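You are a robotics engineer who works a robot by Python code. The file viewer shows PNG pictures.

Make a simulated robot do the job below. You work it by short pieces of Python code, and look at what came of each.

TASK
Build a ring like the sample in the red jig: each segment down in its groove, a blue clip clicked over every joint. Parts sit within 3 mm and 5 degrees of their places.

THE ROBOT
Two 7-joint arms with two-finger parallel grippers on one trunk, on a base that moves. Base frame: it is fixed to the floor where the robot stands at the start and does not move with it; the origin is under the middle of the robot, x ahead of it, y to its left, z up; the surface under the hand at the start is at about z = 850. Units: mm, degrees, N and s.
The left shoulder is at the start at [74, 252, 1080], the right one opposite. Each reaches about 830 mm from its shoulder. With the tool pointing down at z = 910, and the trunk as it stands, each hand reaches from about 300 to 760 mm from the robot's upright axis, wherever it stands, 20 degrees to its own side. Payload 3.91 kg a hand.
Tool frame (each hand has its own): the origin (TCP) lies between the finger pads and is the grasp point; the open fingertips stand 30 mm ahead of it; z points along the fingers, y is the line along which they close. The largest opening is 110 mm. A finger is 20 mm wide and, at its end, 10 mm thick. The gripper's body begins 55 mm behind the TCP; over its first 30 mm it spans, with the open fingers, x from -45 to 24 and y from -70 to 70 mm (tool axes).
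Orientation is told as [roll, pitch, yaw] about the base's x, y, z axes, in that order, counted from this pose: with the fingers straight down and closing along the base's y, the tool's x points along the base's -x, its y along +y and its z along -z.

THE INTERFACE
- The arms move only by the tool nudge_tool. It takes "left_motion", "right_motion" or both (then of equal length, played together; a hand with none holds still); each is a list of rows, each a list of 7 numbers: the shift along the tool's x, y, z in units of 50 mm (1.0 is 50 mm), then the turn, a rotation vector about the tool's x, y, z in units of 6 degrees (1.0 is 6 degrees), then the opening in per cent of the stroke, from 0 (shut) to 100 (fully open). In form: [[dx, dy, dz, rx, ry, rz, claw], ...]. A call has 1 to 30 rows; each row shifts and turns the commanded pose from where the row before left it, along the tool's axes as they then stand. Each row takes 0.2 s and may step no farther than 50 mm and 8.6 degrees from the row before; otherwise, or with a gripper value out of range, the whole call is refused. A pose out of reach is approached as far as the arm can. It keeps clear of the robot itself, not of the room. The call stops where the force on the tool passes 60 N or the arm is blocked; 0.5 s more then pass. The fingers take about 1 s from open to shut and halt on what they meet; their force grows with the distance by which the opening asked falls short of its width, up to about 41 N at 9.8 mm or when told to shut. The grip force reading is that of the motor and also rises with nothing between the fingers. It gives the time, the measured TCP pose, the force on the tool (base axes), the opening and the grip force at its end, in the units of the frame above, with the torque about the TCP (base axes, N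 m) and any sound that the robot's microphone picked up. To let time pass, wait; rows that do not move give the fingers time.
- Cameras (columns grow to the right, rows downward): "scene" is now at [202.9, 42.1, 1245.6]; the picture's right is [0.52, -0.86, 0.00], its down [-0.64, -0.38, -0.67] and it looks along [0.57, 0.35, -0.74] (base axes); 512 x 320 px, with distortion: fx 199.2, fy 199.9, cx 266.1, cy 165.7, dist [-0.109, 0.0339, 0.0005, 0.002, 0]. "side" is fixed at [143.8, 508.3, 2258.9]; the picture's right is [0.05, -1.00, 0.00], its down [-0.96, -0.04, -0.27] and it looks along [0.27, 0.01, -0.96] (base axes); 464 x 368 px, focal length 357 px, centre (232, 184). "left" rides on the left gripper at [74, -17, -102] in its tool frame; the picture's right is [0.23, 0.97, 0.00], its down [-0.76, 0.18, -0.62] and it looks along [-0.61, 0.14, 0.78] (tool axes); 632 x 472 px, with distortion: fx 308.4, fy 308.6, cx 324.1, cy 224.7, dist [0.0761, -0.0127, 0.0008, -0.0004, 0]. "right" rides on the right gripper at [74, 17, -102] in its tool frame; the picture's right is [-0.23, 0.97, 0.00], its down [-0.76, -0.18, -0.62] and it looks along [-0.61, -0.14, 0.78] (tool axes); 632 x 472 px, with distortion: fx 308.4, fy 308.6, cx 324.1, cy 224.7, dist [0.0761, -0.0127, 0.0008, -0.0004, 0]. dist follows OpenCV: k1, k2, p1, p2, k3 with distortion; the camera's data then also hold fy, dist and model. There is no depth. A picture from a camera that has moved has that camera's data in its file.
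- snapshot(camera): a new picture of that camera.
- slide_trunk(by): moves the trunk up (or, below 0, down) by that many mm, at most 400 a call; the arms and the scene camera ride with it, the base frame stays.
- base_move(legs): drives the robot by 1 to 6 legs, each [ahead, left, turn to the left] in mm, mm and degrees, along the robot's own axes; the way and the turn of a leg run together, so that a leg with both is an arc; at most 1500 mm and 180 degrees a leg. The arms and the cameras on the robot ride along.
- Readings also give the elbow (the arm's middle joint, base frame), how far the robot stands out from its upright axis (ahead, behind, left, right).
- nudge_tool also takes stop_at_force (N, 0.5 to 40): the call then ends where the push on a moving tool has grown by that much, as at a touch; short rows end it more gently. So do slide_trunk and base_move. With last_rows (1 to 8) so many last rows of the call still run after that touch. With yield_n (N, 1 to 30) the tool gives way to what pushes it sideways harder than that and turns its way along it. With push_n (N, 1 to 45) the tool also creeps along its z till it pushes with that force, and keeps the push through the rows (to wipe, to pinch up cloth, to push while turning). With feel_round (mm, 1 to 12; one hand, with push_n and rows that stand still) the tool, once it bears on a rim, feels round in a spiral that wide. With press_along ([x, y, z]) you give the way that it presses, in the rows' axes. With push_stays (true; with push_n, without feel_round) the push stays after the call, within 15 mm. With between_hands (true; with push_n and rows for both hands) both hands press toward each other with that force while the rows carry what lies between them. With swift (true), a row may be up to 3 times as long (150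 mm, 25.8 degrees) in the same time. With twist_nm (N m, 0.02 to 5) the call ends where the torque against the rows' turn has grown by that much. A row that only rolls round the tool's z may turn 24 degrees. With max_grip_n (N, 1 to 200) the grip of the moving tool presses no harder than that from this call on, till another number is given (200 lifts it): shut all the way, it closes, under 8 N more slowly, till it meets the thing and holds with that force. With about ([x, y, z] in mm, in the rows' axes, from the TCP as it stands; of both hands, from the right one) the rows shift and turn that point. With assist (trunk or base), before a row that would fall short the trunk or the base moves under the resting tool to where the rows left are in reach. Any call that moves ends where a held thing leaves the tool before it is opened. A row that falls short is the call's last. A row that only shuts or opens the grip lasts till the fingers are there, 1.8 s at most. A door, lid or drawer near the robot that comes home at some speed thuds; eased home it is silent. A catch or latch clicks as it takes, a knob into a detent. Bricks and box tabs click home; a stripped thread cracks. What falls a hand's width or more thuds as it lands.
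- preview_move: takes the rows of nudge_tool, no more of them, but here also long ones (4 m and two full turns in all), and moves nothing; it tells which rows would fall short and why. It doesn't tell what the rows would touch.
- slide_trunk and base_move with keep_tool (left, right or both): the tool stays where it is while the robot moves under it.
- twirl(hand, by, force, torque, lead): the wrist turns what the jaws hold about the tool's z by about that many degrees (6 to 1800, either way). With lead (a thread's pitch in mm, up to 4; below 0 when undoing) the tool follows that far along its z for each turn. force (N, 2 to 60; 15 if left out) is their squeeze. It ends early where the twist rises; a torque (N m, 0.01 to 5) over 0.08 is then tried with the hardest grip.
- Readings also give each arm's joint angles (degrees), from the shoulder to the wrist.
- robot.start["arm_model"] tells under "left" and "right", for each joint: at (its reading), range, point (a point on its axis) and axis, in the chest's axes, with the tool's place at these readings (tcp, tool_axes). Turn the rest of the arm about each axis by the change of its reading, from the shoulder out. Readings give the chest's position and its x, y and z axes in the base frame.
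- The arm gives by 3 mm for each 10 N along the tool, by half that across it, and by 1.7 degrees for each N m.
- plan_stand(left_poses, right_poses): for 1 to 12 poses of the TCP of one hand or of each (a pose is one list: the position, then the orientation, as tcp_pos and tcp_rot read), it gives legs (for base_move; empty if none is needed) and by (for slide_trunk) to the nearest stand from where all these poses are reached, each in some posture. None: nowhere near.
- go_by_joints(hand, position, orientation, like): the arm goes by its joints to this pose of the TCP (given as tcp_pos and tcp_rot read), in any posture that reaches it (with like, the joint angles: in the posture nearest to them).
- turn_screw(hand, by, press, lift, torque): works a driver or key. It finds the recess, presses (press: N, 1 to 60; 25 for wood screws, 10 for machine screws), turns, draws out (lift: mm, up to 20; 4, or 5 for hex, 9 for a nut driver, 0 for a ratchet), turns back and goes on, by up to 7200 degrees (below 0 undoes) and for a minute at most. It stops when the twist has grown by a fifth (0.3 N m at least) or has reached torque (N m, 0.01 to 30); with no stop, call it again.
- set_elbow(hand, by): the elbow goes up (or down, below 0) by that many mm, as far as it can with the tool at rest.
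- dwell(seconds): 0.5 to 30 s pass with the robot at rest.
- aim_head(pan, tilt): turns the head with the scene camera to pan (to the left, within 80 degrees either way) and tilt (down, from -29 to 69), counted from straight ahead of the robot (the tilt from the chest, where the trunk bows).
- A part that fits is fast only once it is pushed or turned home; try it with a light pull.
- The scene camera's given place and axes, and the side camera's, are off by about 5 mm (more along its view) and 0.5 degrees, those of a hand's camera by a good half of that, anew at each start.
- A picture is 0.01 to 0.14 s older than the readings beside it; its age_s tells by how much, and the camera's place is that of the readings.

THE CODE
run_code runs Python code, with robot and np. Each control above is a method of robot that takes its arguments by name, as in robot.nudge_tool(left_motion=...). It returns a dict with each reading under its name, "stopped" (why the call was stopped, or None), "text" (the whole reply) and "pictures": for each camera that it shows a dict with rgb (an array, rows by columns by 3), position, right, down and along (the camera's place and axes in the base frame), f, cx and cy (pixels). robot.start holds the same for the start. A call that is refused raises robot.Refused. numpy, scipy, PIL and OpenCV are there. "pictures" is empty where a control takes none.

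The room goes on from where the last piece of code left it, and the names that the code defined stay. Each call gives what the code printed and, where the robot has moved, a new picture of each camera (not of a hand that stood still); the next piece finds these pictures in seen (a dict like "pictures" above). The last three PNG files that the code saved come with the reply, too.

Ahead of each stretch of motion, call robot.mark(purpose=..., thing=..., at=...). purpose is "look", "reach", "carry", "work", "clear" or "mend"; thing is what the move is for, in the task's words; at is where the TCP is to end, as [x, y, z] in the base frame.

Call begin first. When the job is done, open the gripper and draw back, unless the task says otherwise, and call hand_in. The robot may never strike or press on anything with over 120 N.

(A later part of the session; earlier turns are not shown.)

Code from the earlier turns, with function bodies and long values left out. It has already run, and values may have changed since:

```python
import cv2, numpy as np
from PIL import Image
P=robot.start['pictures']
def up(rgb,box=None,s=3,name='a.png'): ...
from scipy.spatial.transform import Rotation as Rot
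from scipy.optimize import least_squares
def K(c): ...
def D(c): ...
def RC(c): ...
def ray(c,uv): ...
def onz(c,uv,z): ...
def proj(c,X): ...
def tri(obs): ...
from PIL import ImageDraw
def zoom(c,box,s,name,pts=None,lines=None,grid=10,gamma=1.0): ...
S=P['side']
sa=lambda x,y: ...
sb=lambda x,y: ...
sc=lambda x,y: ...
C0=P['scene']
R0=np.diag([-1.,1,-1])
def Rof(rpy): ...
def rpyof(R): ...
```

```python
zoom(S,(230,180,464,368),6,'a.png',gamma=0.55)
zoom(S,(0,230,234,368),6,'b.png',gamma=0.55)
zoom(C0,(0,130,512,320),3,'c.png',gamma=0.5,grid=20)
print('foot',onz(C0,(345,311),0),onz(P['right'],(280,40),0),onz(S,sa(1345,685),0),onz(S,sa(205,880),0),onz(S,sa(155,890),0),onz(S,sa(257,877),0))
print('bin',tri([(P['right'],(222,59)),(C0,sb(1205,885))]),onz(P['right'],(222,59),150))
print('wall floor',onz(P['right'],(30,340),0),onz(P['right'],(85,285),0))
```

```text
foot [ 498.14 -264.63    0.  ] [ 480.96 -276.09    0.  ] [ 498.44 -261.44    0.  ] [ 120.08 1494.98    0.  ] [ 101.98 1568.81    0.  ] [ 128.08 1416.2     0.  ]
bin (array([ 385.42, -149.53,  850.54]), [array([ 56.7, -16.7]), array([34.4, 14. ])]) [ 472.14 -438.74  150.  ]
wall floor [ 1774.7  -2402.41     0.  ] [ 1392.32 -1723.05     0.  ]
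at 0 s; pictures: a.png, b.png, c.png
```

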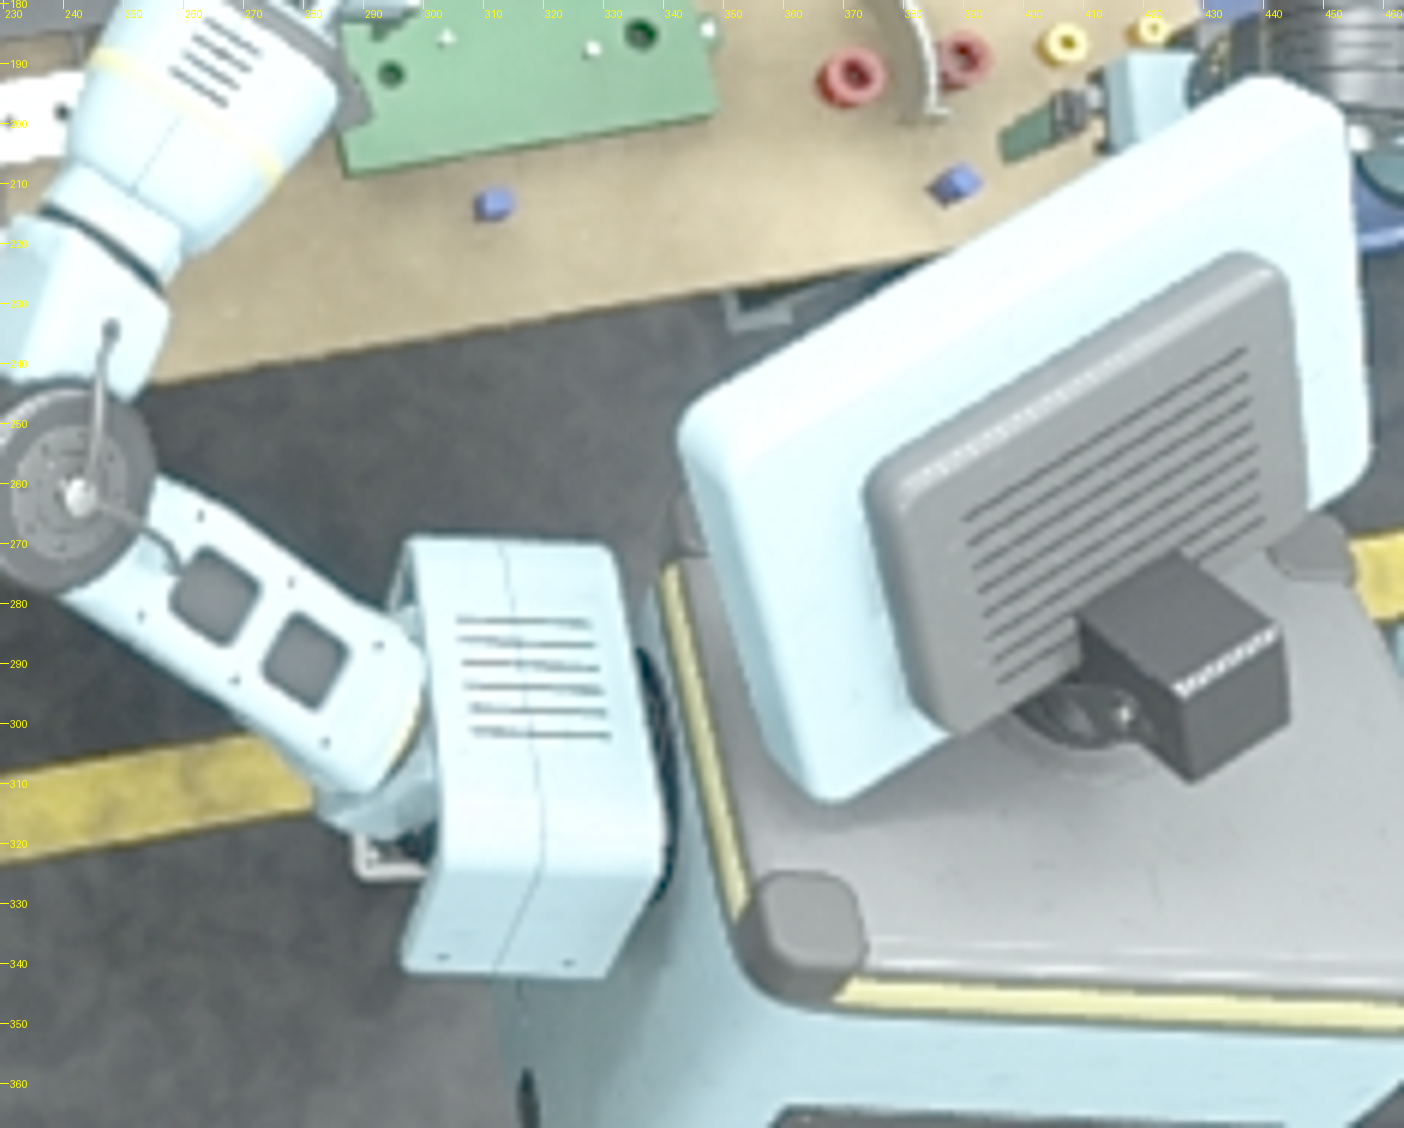

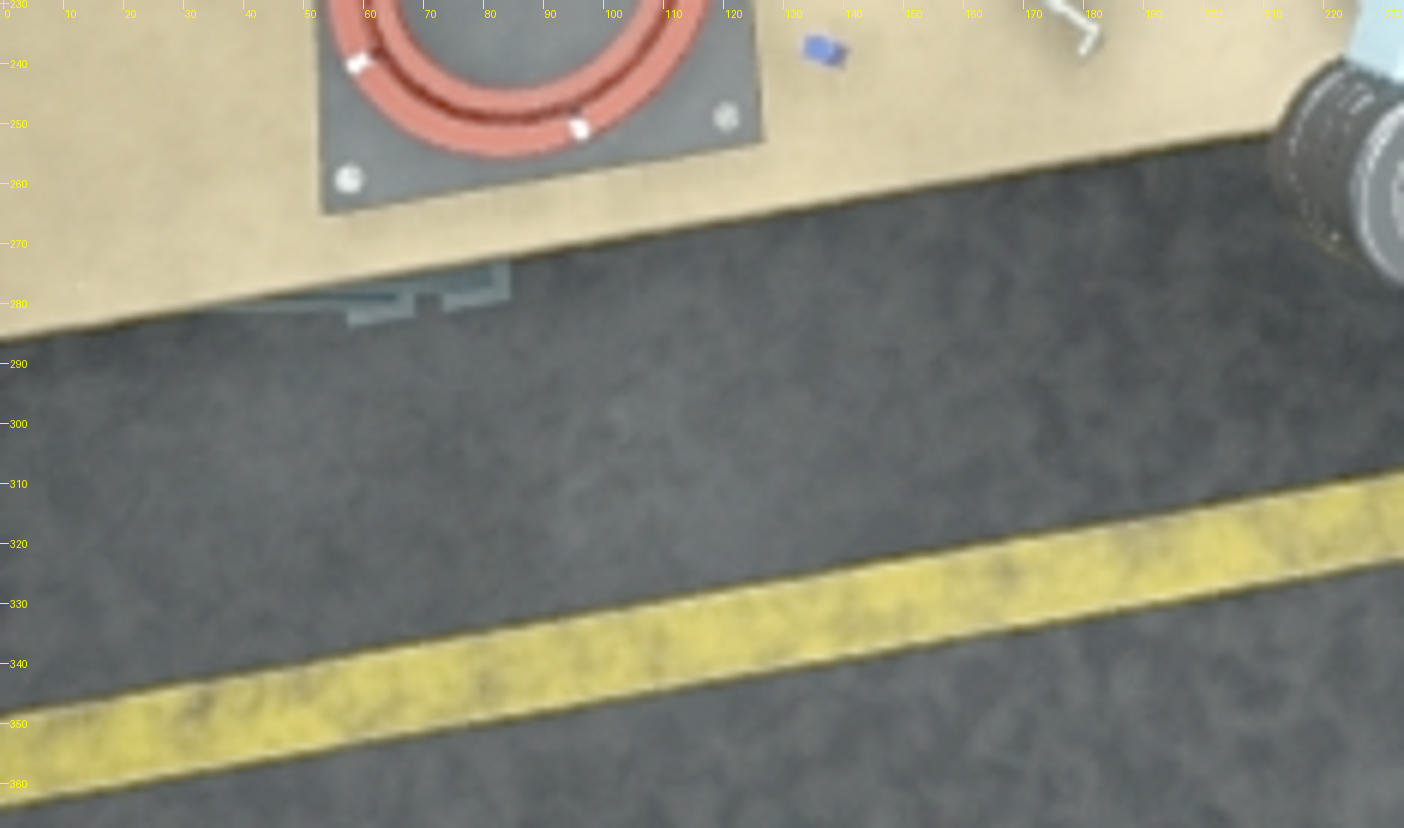

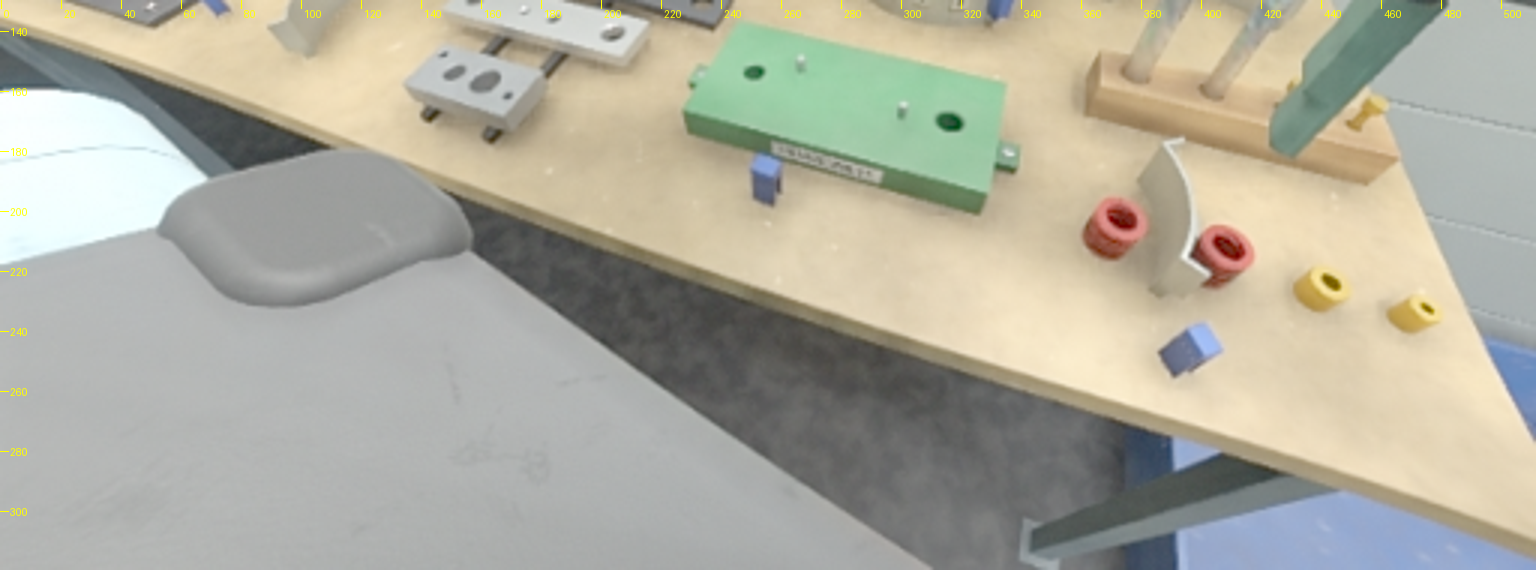

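```python
ST=dict(robot.start)
def upd(r):
    for k,v in r.items():
        if k!='pictures': ST[k]=v
    return r
def pose(h): return np.array(ST[h+'_tcp_pos'],float),Rof(ST[h+'_tcp_rot'])
def show(r,hs=('left','right')):
    print('t',r.get('time_s'),'stopped',r['stopped'],'base',r.get('robot x, y, heading'),'chest',r.get('chest position'))
    for h in hs:
        if h+'_tcp_pos' in r: print(' ',h,r[h+'_tcp_pos'],r[h+'_tcp_rot'],'F',r[h+'_contact_force'],'T',r[h+'_ft_torque'],'w',r[h+'_width'],'g',r[h+'_grip_force'],'q',r[h+'_joint angles'],'el',r[h+'_elbow'])
    for k in r:
        if k not in robot.start: print('  ',k,r[k])
    ex=[l for l in r['text'].split('\n') if l.split(':')[0] not in r]
    if ex: print('  TEXT',ex)
CLAW={'left':100.,'right':100.}
def dense(p0,R_0,wps,blend=30):
    # wps: list of (pos,rpy) ; yaw is interpolated as given (unwrapped from the present one)
    e0=rpyof(R_0); 
    V=[np.r_[p0,e0]]+[np.r_[w[0],w[1]] for w in wps]
    V=np.array(V,float)
    return V
def plan(h,wps,n=None,claw=None,vmax=42,wmax=7.5,yaw0=None,claw_span=(0,1),start=None,smooth=0.6):
    p0,R_0=pose(h) if start is None else start
    V=dense(p0,R_0,wps)
    if yaw0 is not None: V[0,5]+=360*np.round((yaw0-V[0,5])/360)
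    L=np.array([max(np.linalg.norm(b[:3]-a[:3])/vmax,np.linalg.norm(b[3:]-a[3:])/wmax,1e-3) for a,b in zip(V[:-1],V[1:])])
    s=np.r_[0,np.cumsum(L)]; T=s[-1]
    ramp=1.5
    nmin=int(np.ceil(T+ramp)) if T>0.25 else 2
    n=max(n or 0,nmin)
    t=np.linspace(0,n,n*20+1); v=np.clip(np.minimum(t,n-t)/ramp,0,1); u=np.r_[0,np.cumsum((v[1:]+v[:-1])/2)]; u=u/u[-1]*T
    u=u[20::20]
    f=lambda x:np.array([np.interp(x,s,V[:,i]) for i in range(6)]).T
    Q=[]
    for x in u:
        w=min(smooth,x,T-x); Q.append(f(x+np.linspace(-w,w,11)).mean(0))
    rows=[];p,R=p0,R_0; c0=CLAW[h]; c1=c0 if claw is None else claw
    for i,q in enumerate(Q):
        R2=Rof(q[3:]); d=R.T@(q[:3]-p)/50; rv=Rot.from_matrix(R.T@R2).as_rotvec(degrees=True)/6
        a=np.clip(((i+1)/n-claw_span[0])/(claw_span[1]-claw_span[0]),0,1)
        rows.append([*map(float,d),*map(float,rv),float(c0+(c1-c0)*a)]); p,R=q[:3],R2
    return rows
PICS=[]
def run(left=None,right=None,quiet=False,**kw):
    a={}
    if left is not None: a['left_motion']=left
    if right is not None: a['right_motion']=right
    r=upd(robot.nudge_tool(**a,**kw))
    for h,m in (('left',left),('right',right)):
        if m is not None: CLAW[h]=m[-1][6]
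    if not quiet: show(r,[h for h,m in (('left',left),('right',right)) if m is not None])
    return r
def snap(cam):
    r=robot.snapshot(camera=cam); c=r['pictures'][cam]; c['cam']=cam
    if cam in('left','right'): c['tcp']=pose(cam); c['w']=ST[cam+'_width']
    PICS.append(c); return c
AM=robot.start['arm_model']
def fk(h,q):
    m=AM[h]; R=np.eye(3); t=np.zeros(3); pts=[]
    for i in range(7):
        a=np.array(m['axis'][i]); a/=np.linalg.norm(a); p=np.array(m['point'][i]); pts.append(R@p+t)
        Ri=Rot.from_rotvec(a*np.radians(q[i]-m['at'][i])).as_matrix()
        t=t+R@(p-Ri@p); R=R@Ri
    return R@np.array(m['tcp'])+t,R@np.array(m['tool_axes']).T,np.array(pts)
CH=np.array(robot.start['chest axes']).T; CP=np.array([57.3,-1,1090.8])
def fkw(h,q,base=(0,0,0)):
    p,R,pts=fk(h,q); B=Rot.from_euler('z',base[2],degrees=True).as_matrix(); o=np.array([base[0],base[1],0])
    return B@(CH@p+CP)+o,B@CH@R,(pts@CH.T+CP)@B.T+o
for h in('left','right'):
    p,R,pts=fkw(h,AM[h]['at']); print(p,rpyof(R),pts[3],pts[5])
def ik(h,pos,rpy,base,q0):
    rg=np.array(AM[h]['range']); Rt=Rof(rpy); mid=rg.mean(1); hw=(rg[:,1]-rg[:,0])/2
    def f(q):
        p,R,_=fkw(h,q,base); return np.r_[p-pos,Rot.from_matrix(R.T@Rt).as_rotvec(degrees=True)*5,0.005*(q-q0),0.5*((q-mid)/hw)**4]
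    s=least_squares(f,np.clip(q0,rg[:,0]+.1,rg[:,1]-.1),bounds=(rg[:,0],rg[:,1])); return s.x,np.linalg.norm(s.fun[:6])
Rc=P['right']; Rc['tcp']=pose('right'); Rc['cam']='right'; P['left']['tcp']=pose('left'); P['left']['cam']='left'
for z in (890,895,900):
    print(z,[onz(Rc,sc(*p),z)[:2] for p in [(744,499),(833,500),(1003,850),(953,897),(818,610),(835,675),(872,740),(910,790)]])
print('springs',onz(Rc,sc(702,662),885),onz(Rc,sc(778,662),885),onz(Rc,sc(1020,532),885),onz(Rc,sc(936,532),885))
print('bottom',onz(Rc,sc(818,403),850),onz(Rc,sc(776,406),850))
zoom(Rc,(335,110,415,228),11,'a.png')
```

```text
[ 481.15  360.7  1076.7 ] [ 0.01 -0.    0.01] [ 205.72  500.   1260.52] [ 481.12  360.7  1266.74]
[ 417.89 -112.5  1100.39] [ 0.06  0.   -0.08] [ 372.66 -385.3  1152.79] [ 417.95 -112.7  1290.37]
890 [array([480.56, -99.79]), array([485.18, -81.44]), array([585.8 , -53.37]), array([597.81, -66.91]), array([509.79, -88.33]), array([526.95, -86.97]), array([546.29, -80.94]), array([562.53, -73.81])]
895 [array([478.38, -99.7 ]), array([482.93, -81.64]), array([581.95, -54.02]), array([593.77, -67.34]), array([507.15, -88.42]), array([524.03, -87.09]), array([543.06, -81.16]), array([559.05, -74.14])]
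900 [array([476.2 , -99.62]), array([480.67, -81.85]), array([578.09, -54.67]), array([589.72, -67.78]), array([504.5 , -88.52]), array([521.11, -87.21]), array([539.84, -81.37]), array([555.57, -74.47])]
springs [ 519.33 -116.44  885.  ] [523.41 -99.24 885.  ] [504.28 -42.67 885.  ] [499.95 -60.41 885.  ]
bottom [479.42 -79.89 850.  ] [477.84 -89.37 850.  ]
at 0 s; pictures: a.png
```

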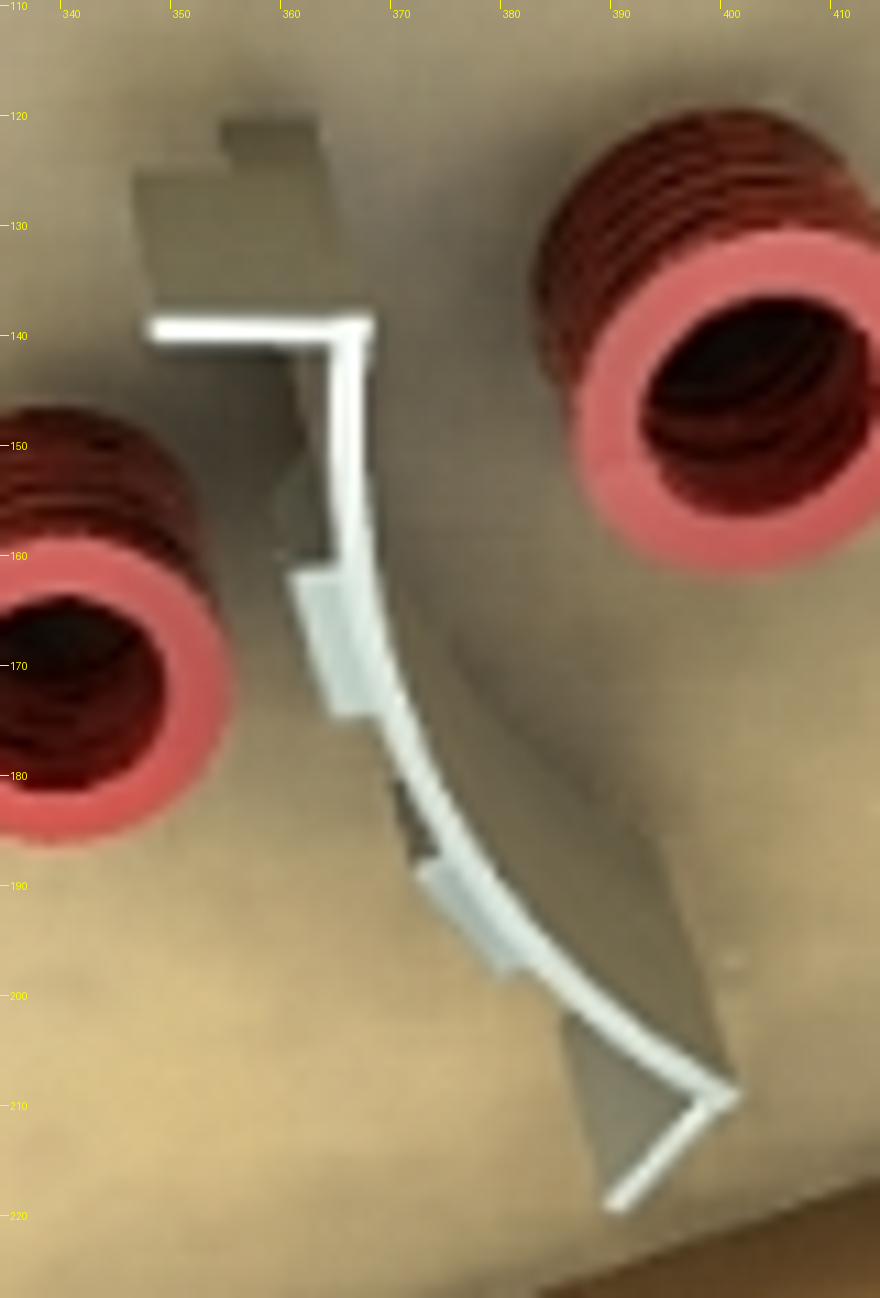

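```python
TH=np.radians(12.1); U=np.array([np.cos(TH),np.sin(TH)]); Vv=np.array([-np.sin(TH),np.cos(TH)])
uv=lambda u,v:u*U+v*Vv
JC=np.array([342.,1089.])
def jp(a,r=100,z=915): return np.r_[JC+r*np.array([np.cos(np.radians(a)),np.sin(np.radians(a))]),z]
def track(h,base,p,yaw,q0=None,p0=None,y0=None):
    q=np.array(AM[h]['at'] if q0 is None else q0,float)
    pp,RR,_=fkw(h,q,base); y0=rpyof(RR)[2] if y0 is None else y0
    for a in np.linspace(0,1,8)[1:]:
        q,e=ik(h,pp+(np.array(p)-pp)*a,[0,0,y0+(yaw-y0)*a],base,q)
    return q.round(0),round(e,1),fkw(h,q,base)[2][3].round(0)
bj=(*uv(100,920),12.1); print(bj)
for n,h,p,y in [('D','right',jp(-12.5),77.5),('D','right',jp(-12.5),-102.5),('C','right',jp(67),-23),('C','left',jp(67),-23),('B','left',jp(166),76),('B','left',jp(166),-104),('A','right',jp(256),-13.5),('Apick','right',[380,765,900],-164),('Apick','right',[380,765,900],16),('A','right',jp(256),-193.5)]:
    print(n,h,y,track(h,bj,p,y))
b1=(*uv(170,100),0); print(b1)
print(track('left',b1,[825,487,900],-80))
b2=(*uv(150,30),25); print(b2)
print(track('right',b2,[895,-47,900],-74))
```

```text
(np.float64(-95.07075419565545), np.float64(920.5224341083), 12.1)
D right 77.5 (array([ 123.,    5.,  -88.,   76.,  -90.,   92., -172.]), np.float64(18.7), array([ 357.,  762., 1093.]))
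D right -102.5 (array([130.,   3., -99.,  70., -79.,  85.,   1.]), np.float64(0.0), array([ 351.,  773., 1128.]))
C right -23 (array([128., -18., -96.,  50., -80.,  88., -77.]), np.float64(0.0), array([ 301.,  883., 1112.]))
C left -23 (array([-43., 146.,  73., 100., 101., -80.,  28.]), np.float64(0.0), array([ 168., 1400., 1151.]))
B left 76 (array([-38., 145.,  73., 130., 100., -76., 155.]), np.float64(0.0), array([ 159., 1401., 1175.]))
B left -104 (array([-40., 145.,  75., 130., 100., -77., -25.]), np.float64(0.0), array([ 160., 1403., 1167.]))
A right -13.5 (array([132.,  17., -97., 110., -81.,  83., -63.]), np.float64(0.0), array([ 360.,  688., 1139.]))
Apick right -164 (array([129.,  58., -97., 123., -87.,  87.,  61.]), np.float64(0.0), array([ 284.,  472., 1104.]))
Apick right 16 (array([ 128.,   58.,  -97.,  123.,  -87.,   87., -119.]), np.float64(0.0), array([ 284.,  472., 1102.]))
A right -193.5 (array([133.,  17., -98., 110., -81.,  82., 117.]), np.float64(0.0), array([ 359.,  688., 1144.]))
(np.float64(145.2612939585809), np.float64(133.41347936951033), 0)
(array([-58., 147.,  90.,  48.,  90., -90., -65.]), np.float64(4.9), array([ 515.,  540., 1085.]))
(np.float64(140.37892862667627), np.float64(60.77628153833146), 25)
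(array([126.,  44., -99.,  59., -84.,  88., -67.]), np.float64(0.0), array([ 638., -218., 1100.]))
at 0 s; pictures: none, as the robot has not moved
```

```python
def both(lw,rw,lk={},rk={}):
    n=max(len(plan('left',lw,**lk)),len(plan('right',rw,**rk)))
    return plan('left',lw,n=n,**lk),plan('right',rw,n=n,**rk)
lw=[([530,60,1050],[0,0,18]),([549,-76.5,985],[0,0,24.5])]
rw=[([490,-340,1100],[0,0,-45]),([530,-400,1090],[0,0,-99])]
L,R_=both(lw,rw,dict(claw=30),dict(claw=35))
print(len(L),robot.preview_move(left_motion=L,right_motion=R_)['text'])
```

```text
15 left hand would fall short: row 8, 9, 10, 11, 12, 13, 14, 15 (row 8: joint 2 at its end (1 is at the shoulder); short by 36.0 mm and 2.0 degrees; another posture of the arm reaches the last pose; with assist the robot looks for a place from which the rows are in reach)
at 0 s; pictures: scene, side
```

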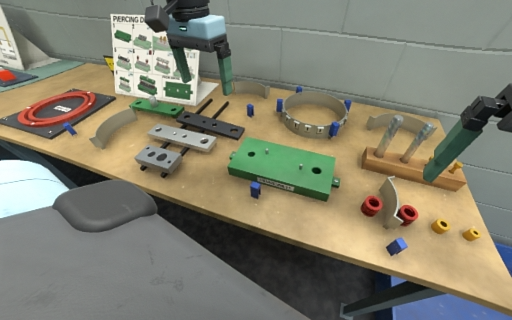

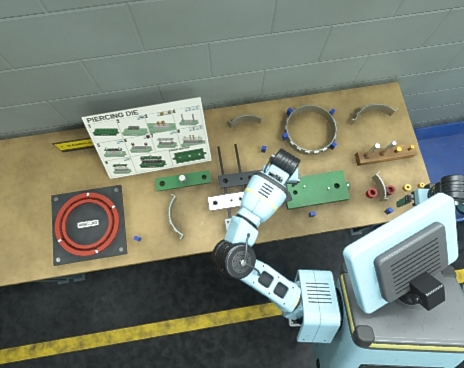

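```python
q1,e=ik('left',np.array([535,-70,1040]),[0,0,24.5],(0,0,0),np.array([135,-5,-90,60,90,-90,100.]))
print(q1,e)
q0=np.array(AM['left']['at'])
for a in np.linspace(0,1,11):
    p,R,pts=fkw('left',q0+(q1-q0)*a); print(p.round(0),rpyof(R).round(0),pts[3].round(0))
print(ik('left',np.array([549,-76,905]),[0,0,24.5],(0,0,0),q1))
R_=plan('right',rw,claw=35); print(robot.preview_move(right_motion=R_)['text'])
```

```text
[139.48  -4.1  -90.64  61.47 107.11 -96.95  91.01] 0.0011382384381563176
[ 481.  361. 1077.] [ 0. -0.  0.] [ 206.  500. 1261.]
[ 460.  461. 1078.] [-9. -2. 21.] [ 143.  547. 1220.]
[ 439.  522. 1041.] [-20.   3.  37.] [ 107.  575. 1155.]
[441. 532. 982.] [-29.  14.  44.] [ 105.  584. 1079.]
[470. 491. 927.] [-35.  25.  45.] [ 139.  571. 1011.]
[516. 407. 899.] [-39.  34.  39.] [201. 539. 968.]
[557. 297. 904.] [-39.  39.  31.] [274. 489. 959.]
[577. 179. 934.] [-33.  38.  25.] [343. 426. 986.]
[574.  72. 973.] [-22.  31.  23.] [ 390.  353. 1042.]
[ 555.  -12. 1009.] [-10.  19.  23.] [ 406.  275. 1113.]
[ 535.  -70. 1040.] [-0. -0. 25.] [ 388.  197. 1184.]
(array([126.81,  -4.46, -96.43,  63.31,  98.17, -86.44,  91.69]), np.float64(0.0006553236577502479))
every row is in reach
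at 0 s; pictures: scene, side
```

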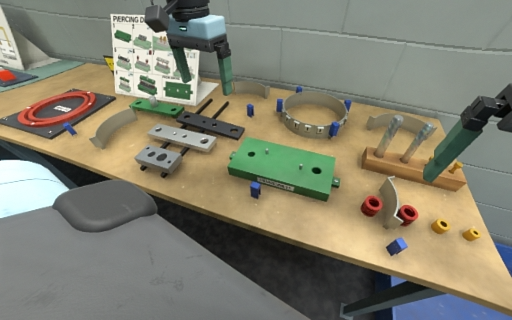

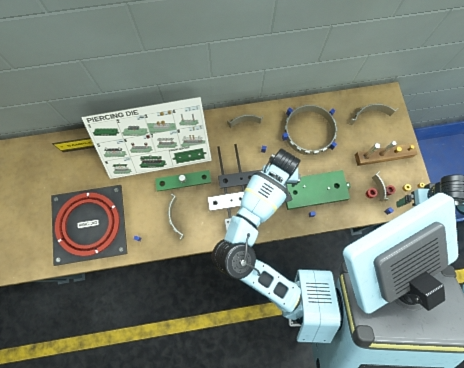

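```python
robot.mark(purpose='reach',thing='longest segment',at=[530,-400,1090])
r=run(right=R_)
robot.mark(purpose='reach',thing='shortest segment',at=[549,-76,905])
try:
    r=upd(robot.go_by_joints(hand='left',position=[525,-60,1060],orientation=[0,0,24.5],like=[145,-4,-88,65,112,-98,90])); show(r)
except robot.Refused as e: print('refused',e)
```

```text
t 3.5 stopped None base [-0.3, 0.7, 0.1] chest [57.2, -0.0, 1088.6]
  right [530.2, -399.8, 1087.6] [-0.3, 0.2, -99.3] F [-0.2, -0.4, -0.5] T [0.0, 0.0, -0.01] w 37.7 g 0.1 q [145.6, 56.2, -91.6, 82.9, -78.0, 110.2, -52.1] el [263.2, -510.6, 1169.4]
   right joints allow a turn about the tool's z of [230.0, -120.0]
t 9.8 stopped None base [-0.3, 0.7, 0.1] chest [57.1, -0.2, 1089.1]
  left [524.8, -60.1, 1060.0] [0.0, 0.2, 24.6] F [0.4, -0.3, 0.2] T [0.02, -0.01, -0.01] w 110.2 g 0.1 q [141.9, -2.1, -90.2, 64.3, 109.4, -97.9, 92.2] el [386.6, 209.2, 1196.3]
  right [530.4, -399.7, 1088.1] [-0.2, 0.3, -99.1] F [-0.8, 0.1, 0.0] T [0.01, 0.01, 0.0] w 37.7 g 0.1 q [147.1, 56.2, -93.9, 82.9, -77.1, 109.2, -52.4] el [261.8, -508.5, 1170.4]
at 10 s; pictures: scene, right, left, side
```

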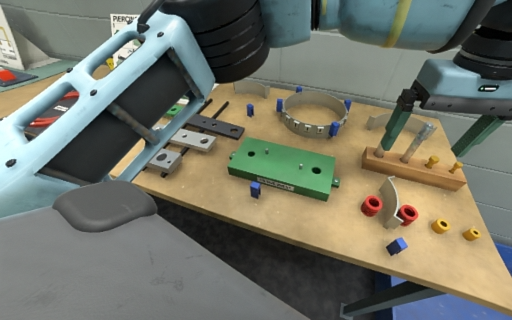

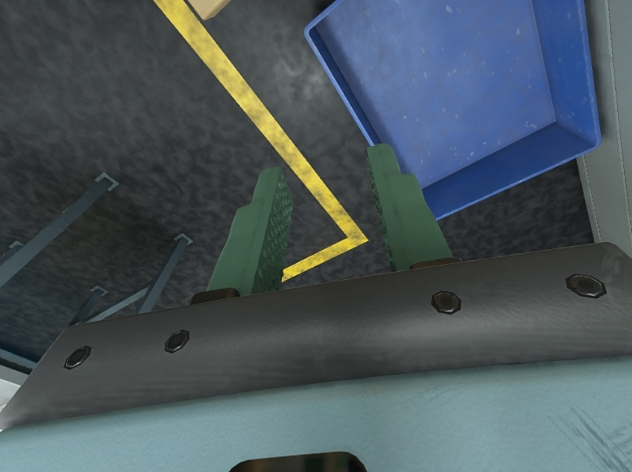

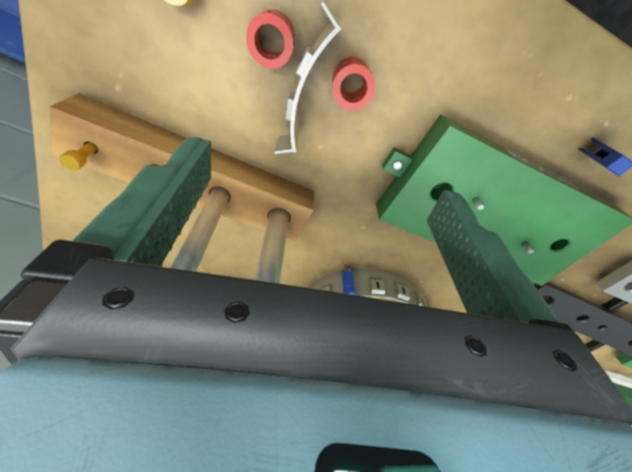

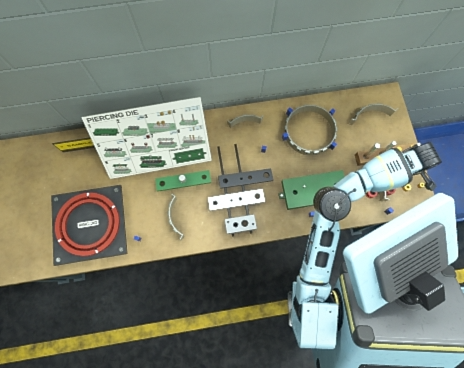

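```python
c1=snap('left'); cr=snap('right')
zoom(c1,(240,0,390,165),8,'a.png')
zoom(c1,(570,125,632,185),14,'b.png',gamma=0.7)
def toolcam(c):
    p,R=c['tcp']; d=dict(c); d['position']=R.T@(c['position']-p)
    for k in('right','down','along'): d[k]=R.T@c[k]
    return d
for c in(c1,cr):
    t=toolcam(c); print(t['position'],t['right'],t['down'],t['along'])
def ony(c,uv,y):
    d=ray(c,uv)[0]; o=c['position']; return o+d*(y-o[1])/d[1]
t=toolcam(c1); print([ony(t,p,-55.1) for p in[(210.5,141),(210.5,177)]],[ony(t,p,55.1) for p in[(443,191),(428,220)]])
t=toolcam(Rc); print([ony(t,p,-55.1) for p in[(207.5,181.5),(224.5,213.5)]],[ony(t,p,55.1) for p in[(452.5,127.5),(451,166.5)]])
zoom(cr,(190,130,470,310),5,'c.png',gamma=0.8)
```

```text
[  74.91  -17.01 -103.04] [0.23 0.97 0.  ] [-0.76  0.18 -0.63] [-0.61  0.14  0.78]
[  73.81   17.68 -101.88] [-0.23  0.97 -0.  ] [-0.76 -0.18 -0.62] [-0.61 -0.14  0.78]
[array([  3.89, -55.1 ,  34.85]), array([-15.43, -55.1 ,  34.49])] [array([10.2 , 55.1 , 21.46]), array([-6.59, 55.1 , 20.31])]
[array([ 10.93, -55.1 ,  28.3 ]), array([ -8.51, -55.1 ,  27.84])] [array([18.5 , 55.1 , 13.41]), array([ 1.53, 55.1 , 13.55])]
at 10 s; pictures: a.png, b.png, c.png
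```

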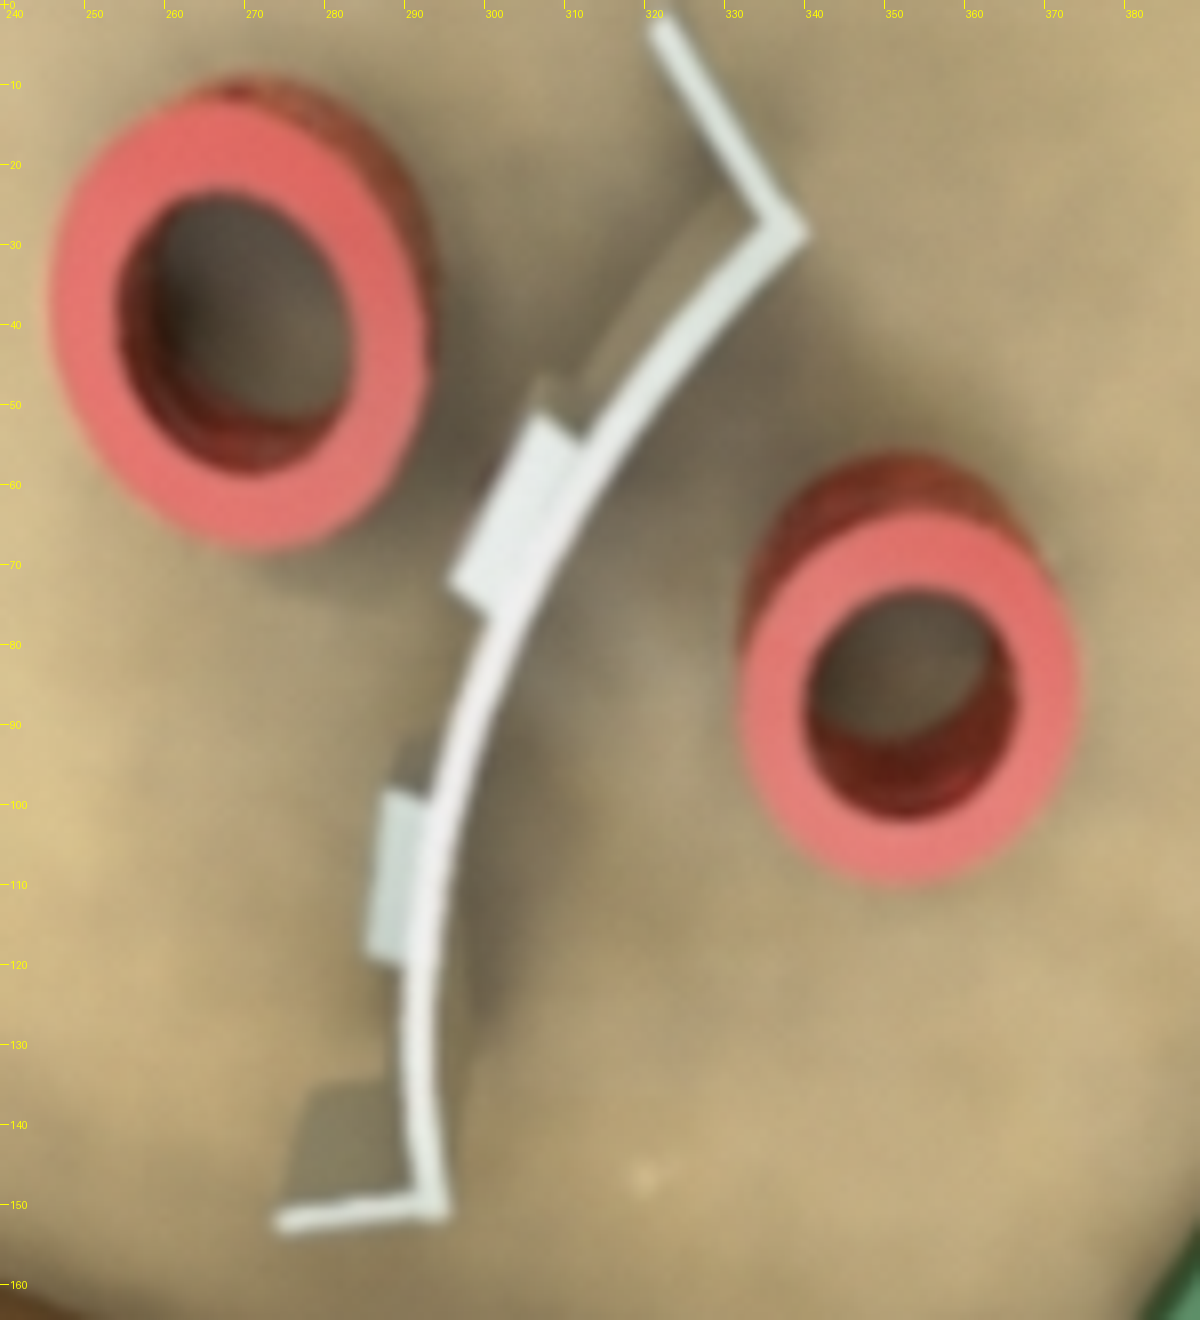

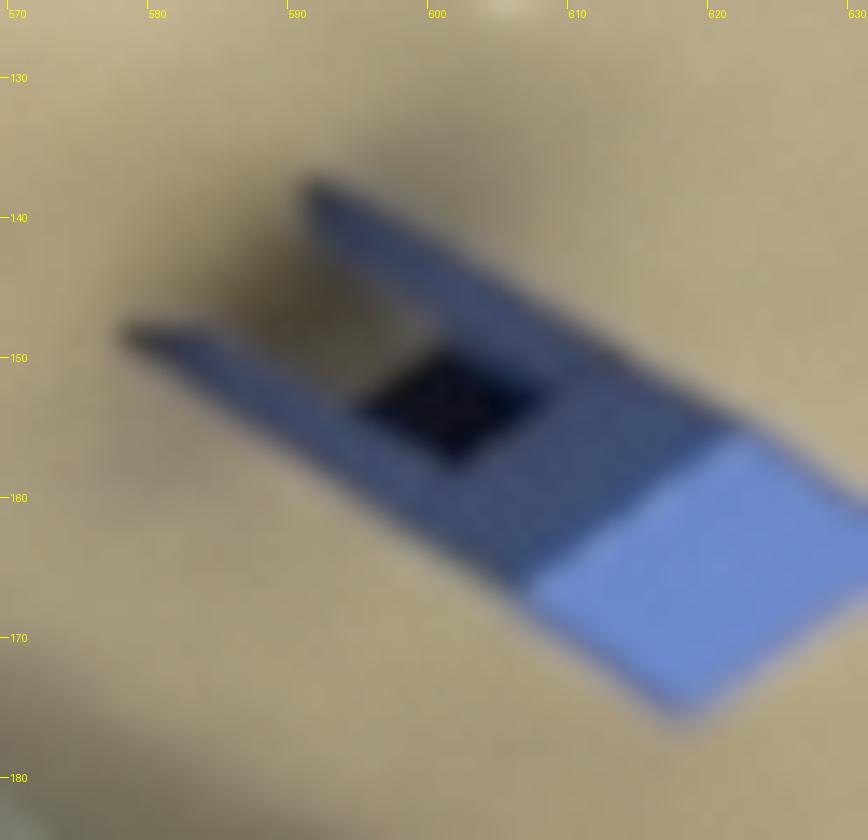

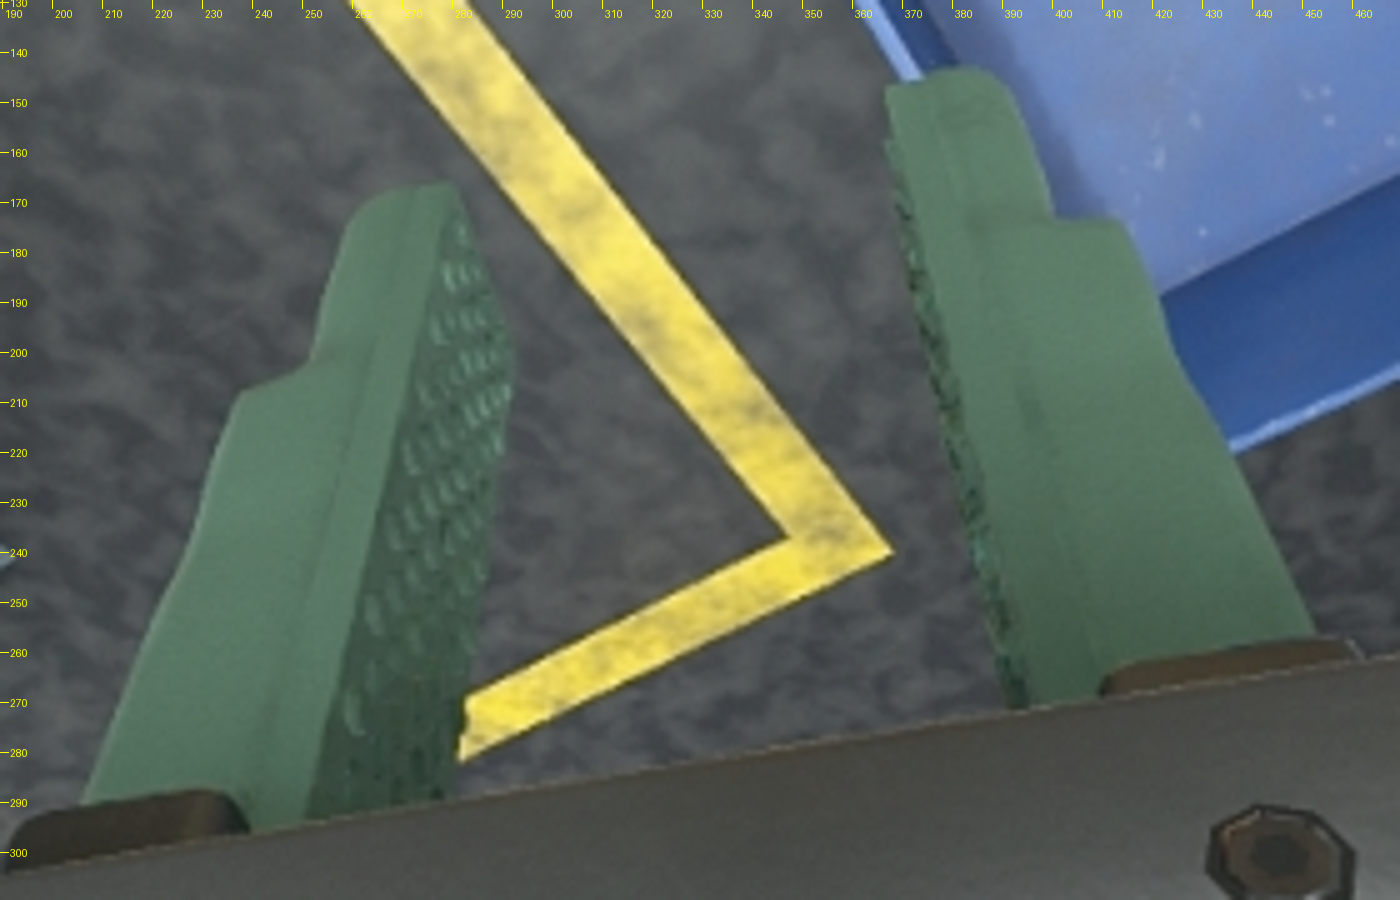

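```python
NOM={}
for h,sg in(('left',-1),('right',1)):
    ts=[toolcam(c) for c in([P['left'],c1] if h=='left' else [Rc,cr])]
    for t in ts: print(h,t['position'],RC(t).round(4).ravel())
    pos=np.array([74.2,sg*17.3,-102.3]); al=np.array([-0.6080,-sg*0.1418,0.7812]); ri=np.array([-sg*0.2271,0.9739,0]); al/=np.linalg.norm(al)
    n=dict(ts[0]); n.update(position=pos,right=ri,along=al,down=np.cross(al,ri)); NOM[h]=n
CAL={'left':np.zeros(6),'right':np.zeros(6)}
def cal(c,d=None):
    d=CAL[c['cam']] if d is None else d
    M=RC(c); e=dict(c); e['position']=c['position']+M.T@d[:3]; M2=Rot.from_rotvec(d[3:],degrees=True).as_matrix().T@M
    e['right'],e['down'],e['along']=M2; return e
def tcpc(c):
    n=NOM[c['cam']]; R=RC(c).T@RC(n); return c['position']-R@n['position'],R
FO={'left':[((10,-55.1,30),(210.5,141)),((-10,-55.1,30),(210.5,177)),((10,55.1,30),(443,191)),((-10,55.1,30),(428,220))],
    'right':[((10,-55.1,30),(207.5,181.5)),((-10,-55.1,30),(224.5,213.5)),((10,55.1,30),(452.5,127.5)),((-10,55.1,30),(451,166.5)),((10,-18.85,30),(280.5,166.3)),((-10,-18.85,30),(292.8,200.5)),((10,18.85,30),(366.5,146.7))]}
for h in FO:
    f=lambda d:np.r_[np.concatenate([proj(cal(NOM[h],d),X)-u for X,u in FO[h]])/0.7,d[:3]/3,d[3:]/0.3]
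    s=least_squares(f,np.zeros(6)); CAL[h]=s.x; print(h,s.x,s.fun.round(1))
za=lambda x,y:(x/8+240-.5,y/8-.5)
for a,b in [((660,24),(744,499)),((785,228),(833,500)),((432,1206),(1000,851)),((276,1221),(953,897)),((240,322),(702,662)),((912,700),(1020,532))]:
    print(tri([(cal(c1),za(*a)),(cal(Rc),sc(*b))]))
print(tcpc(c1)[0],c1['tcp'][0])
```

```text
left [  74.45  -16.53 -101.77] [ 0.23  0.97  0.   -0.76  0.18 -0.63 -0.61  0.14  0.78]
left [  74.91  -17.01 -103.04] [ 0.23  0.97  0.   -0.76  0.18 -0.62 -0.61  0.14  0.78]
right [  73.95   17.67 -103.43] [-0.23  0.97 -0.   -0.76 -0.18 -0.62 -0.61 -0.14  0.78]
right [  73.81   17.68 -101.88] [-0.23  0.97 -0.   -0.76 -0.18 -0.62 -0.61 -0.14  0.78]
left [-1.74 -3.73  1.39 -0.02 -0.16 -0.16] [ 0.3 -2.   0.5  2.7  1.6 -2.2 -2.7  1.7 -0.6 -1.2  0.5 -0.1 -0.5 -0.5]
right [-1.69 -0.72  7.83 -0.17  0.06  0.29] [-1.3 -1.   1.1  1.3 -0.2 -1.5 -0.   3.4  1.4 -2.   2.3  0.3 -2.9 -0.2 -0.6 -0.2  2.6 -0.6  0.2  1. ]
(array([ 478.14, -101.5 ,  900.87]), [array([-0.1, -0.2]), array([ 0.1, -0. ])])
(array([482.5 , -84.3 , 901.05]), [array([0., 0.]), array([-0.,  0.])])
(array([574.77, -59.2 , 905.55]), [array([-0.1, -0.1]), array([0.1, 0. ])])
(array([588.65, -71.05, 901.97]), [array([0.1, 0.1]), array([-0.1, -0. ])])
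(array([ 521.19, -118.6 ,  884.61]), [array([0.3, 0.4]), array([-0.3,  0. ])])
(array([507.05, -46.04, 883.78]), [array([0.3, 0.5]), array([-0.4, -0. ])])
[ 524.33  -60.34 1060.81] [ 524.8  -60.1 1060. ]
at 10 s; pictures: none, as the robot has not moved
```

```python
from scipy.ndimage import map_coordinates, gaussian_filter1d
G=dict(R=100.,off=1.5,H=50.)
def segpts(span,R=None,off=None,skipboss=True):
    R=G['R'] if R is None else R; off=G['off'] if off is None else off
    X=[];T=[]
    bos=np.arange(-span/2+20,span/2-19,20)
    for a in np.arange(-span/2+3.5,span/2-3.4,1.0):
        if skipboss and np.min(abs(a-bos))<6.4: continue
        t=np.radians(a); X.append([R*np.cos(t),R*np.sin(t),0]); T.append([-np.sin(t),np.cos(t),0])
    for sg in(-1,1):
        t=np.radians(sg*span/2); e=np.array([np.cos(t),np.sin(t),0]); n=-sg*np.array([-np.sin(t),np.cos(t),0])
        for rr in np.arange(4,16.1,1.5): X.append((R+rr)*e+off*n); T.append(e)
    return np.array(X),np.array(T)
def Rz(a): return Rot.from_euler('z',a,degrees=True).as_matrix()
def chan(c,kind):
    a=c['rgb'].astype(float)
    return {'b':a[...,2],'g':a.mean(2),'r':a[...,0],'red':a[...,0]-a[...,1],'blue':a[...,2]-a[...,0]}[kind]
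def ridge(c,X,T,w=4,kind='g',sign=1,thr=18,mask=None):
    im=sign*chan(c,kind); u=proj(c,X); t=proj(c,X+T*0.5)-u; t/=np.linalg.norm(t,axis=1)[:,None]; n=np.c_[-t[:,1],t[:,0]]
    out=[]
    for i in range(len(X)):
        hw=1.5*c['f']/np.linalg.norm(X[i]-c['position'])+2.5
        s=np.arange(-w-hw,w+hw+.01,0.25); q=u[i]+s[:,None]*n[i]
        if q.min()<1 or q[:,0].max()>im.shape[1]-2 or q[:,1].max()>im.shape[0]-2: continue
        if mask is not None and mask[q[:,1].astype(int),q[:,0].astype(int)].any(): continue
        pr=map_coordinates(im,[q[:,1],q[:,0]],order=1); sm=gaussian_filter1d(pr,3)
        k=np.argmax(np.where(abs(s)<=w,sm,-1e9)); g=gaussian_filter1d(pr,2,order=1); m=int(hw*5)
        lo=max(k-m,0); hi=min(k+m,len(s)-1)
        a=lo+np.argmax(g[lo:k+1]); b=k+np.argmin(g[k:hi+1])
        if min(sm[k]-sm[max(a-6,0)],sm[k]-sm[min(b+6,len(s)-1)])<thr: continue
        def cen(j,sg):
            sl=slice(max(j-5,0),j+6); ww=np.clip(sg*g[sl]-0.4*sg*g[j],0,None); return (s[sl]*ww).sum()/ww.sum()
        sa_,sb_=cen(a,1),cen(b,-1)
        out.append((i,*(u[i]+(sa_+sb_)/2*n[i]),*n[i],sb_-sa_))
    return np.array(out).reshape(-1,6)
def gmask(c):
    a=cv2.GaussianBlur(c['rgb'],(0,0),1).astype(int); m=((a[...,1]-a[...,0]>12)&(a[...,1]-a[...,2]>4)&(a[...,0]<115)).astype(np.uint8)
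    m=cv2.morphologyEx(m,cv2.MORPH_OPEN,np.ones((5,5)))
    yy,xx=np.mgrid[:472,:632]
    if c['cam']=='left': m|=(yy>258+(xx-90)*0.137-1).astype(np.uint8)
    else: m|=(yy>316-(xx-110)*0.151-1).astype(np.uint8)
    return m>0
def fitseg(cs,span,x0,freez=False,freeR=False,ws=(7,3,2),draw=None):
    x=np.r_[np.array(x0,float),G['R'],G['off']]
    for w in ws:
        X,T=segpts(span,x[4],x[5]); M=Rz(x[3])
        ob=[ridge(cal(c),X@M.T+x[:3],T@M.T,w,mask=gmask(c)) for c in cs]
        def f(y):
            X,_=segpts(span,y[4],y[5]); W=X@Rz(y[3]).T+y[:3]
            return np.r_[np.concatenate([((proj(cal(c),W[o[:,0].astype(int)])-o[:,1:3])*o[:,3:5]).sum(1) for c,o in zip(cs,ob)]),(y[2]-x0[2])*(0.01 if freez else 100),(y[4]-G['R'])*(0.01 if freeR else 100),(y[5]-G['off'])*(0.5 if freeR else 100)]
        s=least_squares(f,x,loss='soft_l1',f_scale=0.3); x=s.x
    print('fit',x,'n',[len(o) for o in ob],'rms',np.sqrt(np.mean(s.fun[:-3]**2)).round(2))
    if draw:
        X,_=segpts(span,x[4],x[5],False); u=proj(cal(cs[-1]),X@Rz(x[3]).T+x[:3]); b=(max(int(u[:,0].min())-30,0),max(int(u[:,1].min())-30,0),min(int(u[:,0].max())+30,632),min(int(u[:,1].max())+30,472))
        zoom(cs[-1],b,min(1000/(b[2]-b[0]),1000/(b[3]-b[1])),draw,pts=u,grid=20)
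    return x,ob
x,ob=fitseg([c1],60,[505,12,901,-74.5],draw='a.png')
fitseg([Rc],60,x[:4]);
x,ob=fitseg([Rc,c1],60,x[:4],True,True)
def gpose(x,da,z,dr=2.0):
    a=np.radians(x[3]+da); return np.r_[x[:2]+(x[4]+dr)*np.array([np.cos(a),np.sin(a)]),z]
print(gpose(x,10,950),x[3]+100)
```

```text
fit [506.22  13.01 901.   -74.5  100.     1.5 ] n [48] rms 0.14
fit [506.95  13.17 901.   -74.72 100.     1.5 ] n [48] rms 0.14
fit [506.11  13.22 901.71 -74.58 100.19   1.8 ] n [48, 48] rms 0.16
[549.97 -79.08 950.  ] 25.419838884805912
at 10 s; pictures: a.png
```

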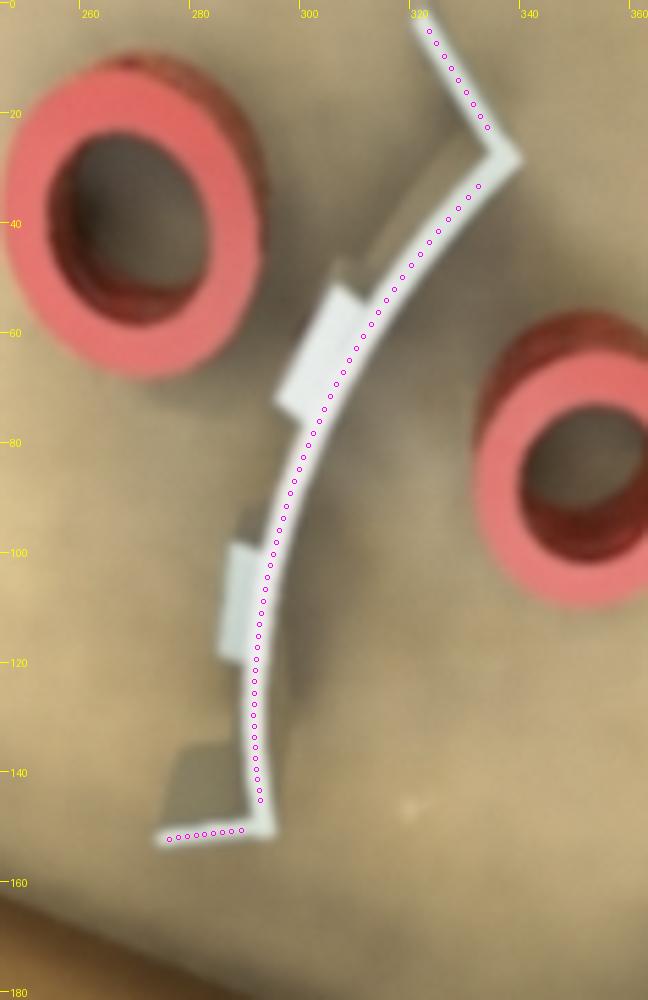

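```python
xD=x.copy()
L=plan('left',[([550,-79,975],[0,0,25.4]),([550,-79,945],[0,0,25.4])],claw=24,vmax=28,claw_span=(0,.8))
r=run(left=L); c2=snap('left')
x,ob=fitseg([c2],60,xD[:4],draw='a.png'); print(gpose(x,10,950),x[3]+100,tcpc(c2)[0],rpyof(tcpc(c2)[1]))
x,ob=fitseg([c1,c2],60,xD[:4],True,True)
zoom(c2,(240,100,430,300),5,'b.png',gamma=0.8)
```

```text
t 11.4 stopped None base [-0.3, 0.7, 0.1] chest [57.4, 0.6, 1092.3]
  left [549.1, -77.9, 944.7] [0.1, -0.1, 25.4] F [-0.1, 0.3, 0.0] T [-0.02, 0.01, 0.0] w 26.1 g 0.0 q [131.5, -5.4, -96.5, 61.6, 102.5, -88.6, 91.5] el [398.4, 193.2, 1135.2]
   left joints allow a turn about the tool's z of [260.0, -80.0]
numpy/_core/fromnumeric.py:3860: RuntimeWarning: Mean of empty slice.
  return _methods._mean(a, axis=axis, dtype=dtype,
numpy/_core/_methods.py:144: RuntimeWarning: invalid value encountered in scalar divide
  ret = ret.dtype.type(ret / rcount)
fit [ 560.18 -144.35  901.71 -204.43  100.      1.5 ] n [0] rms nan
[ 461.4  -118.94  950.  ] -104.42574137876431 [548.83 -76.96 944.  ] [ 0.12 -0.05 25.36]
fit [509.55  22.71 880.86 -74.56 107.92   1.89] n [48, 8] rms 0.64
at 11 s; pictures: scene, left, side, a.png, b.png
```

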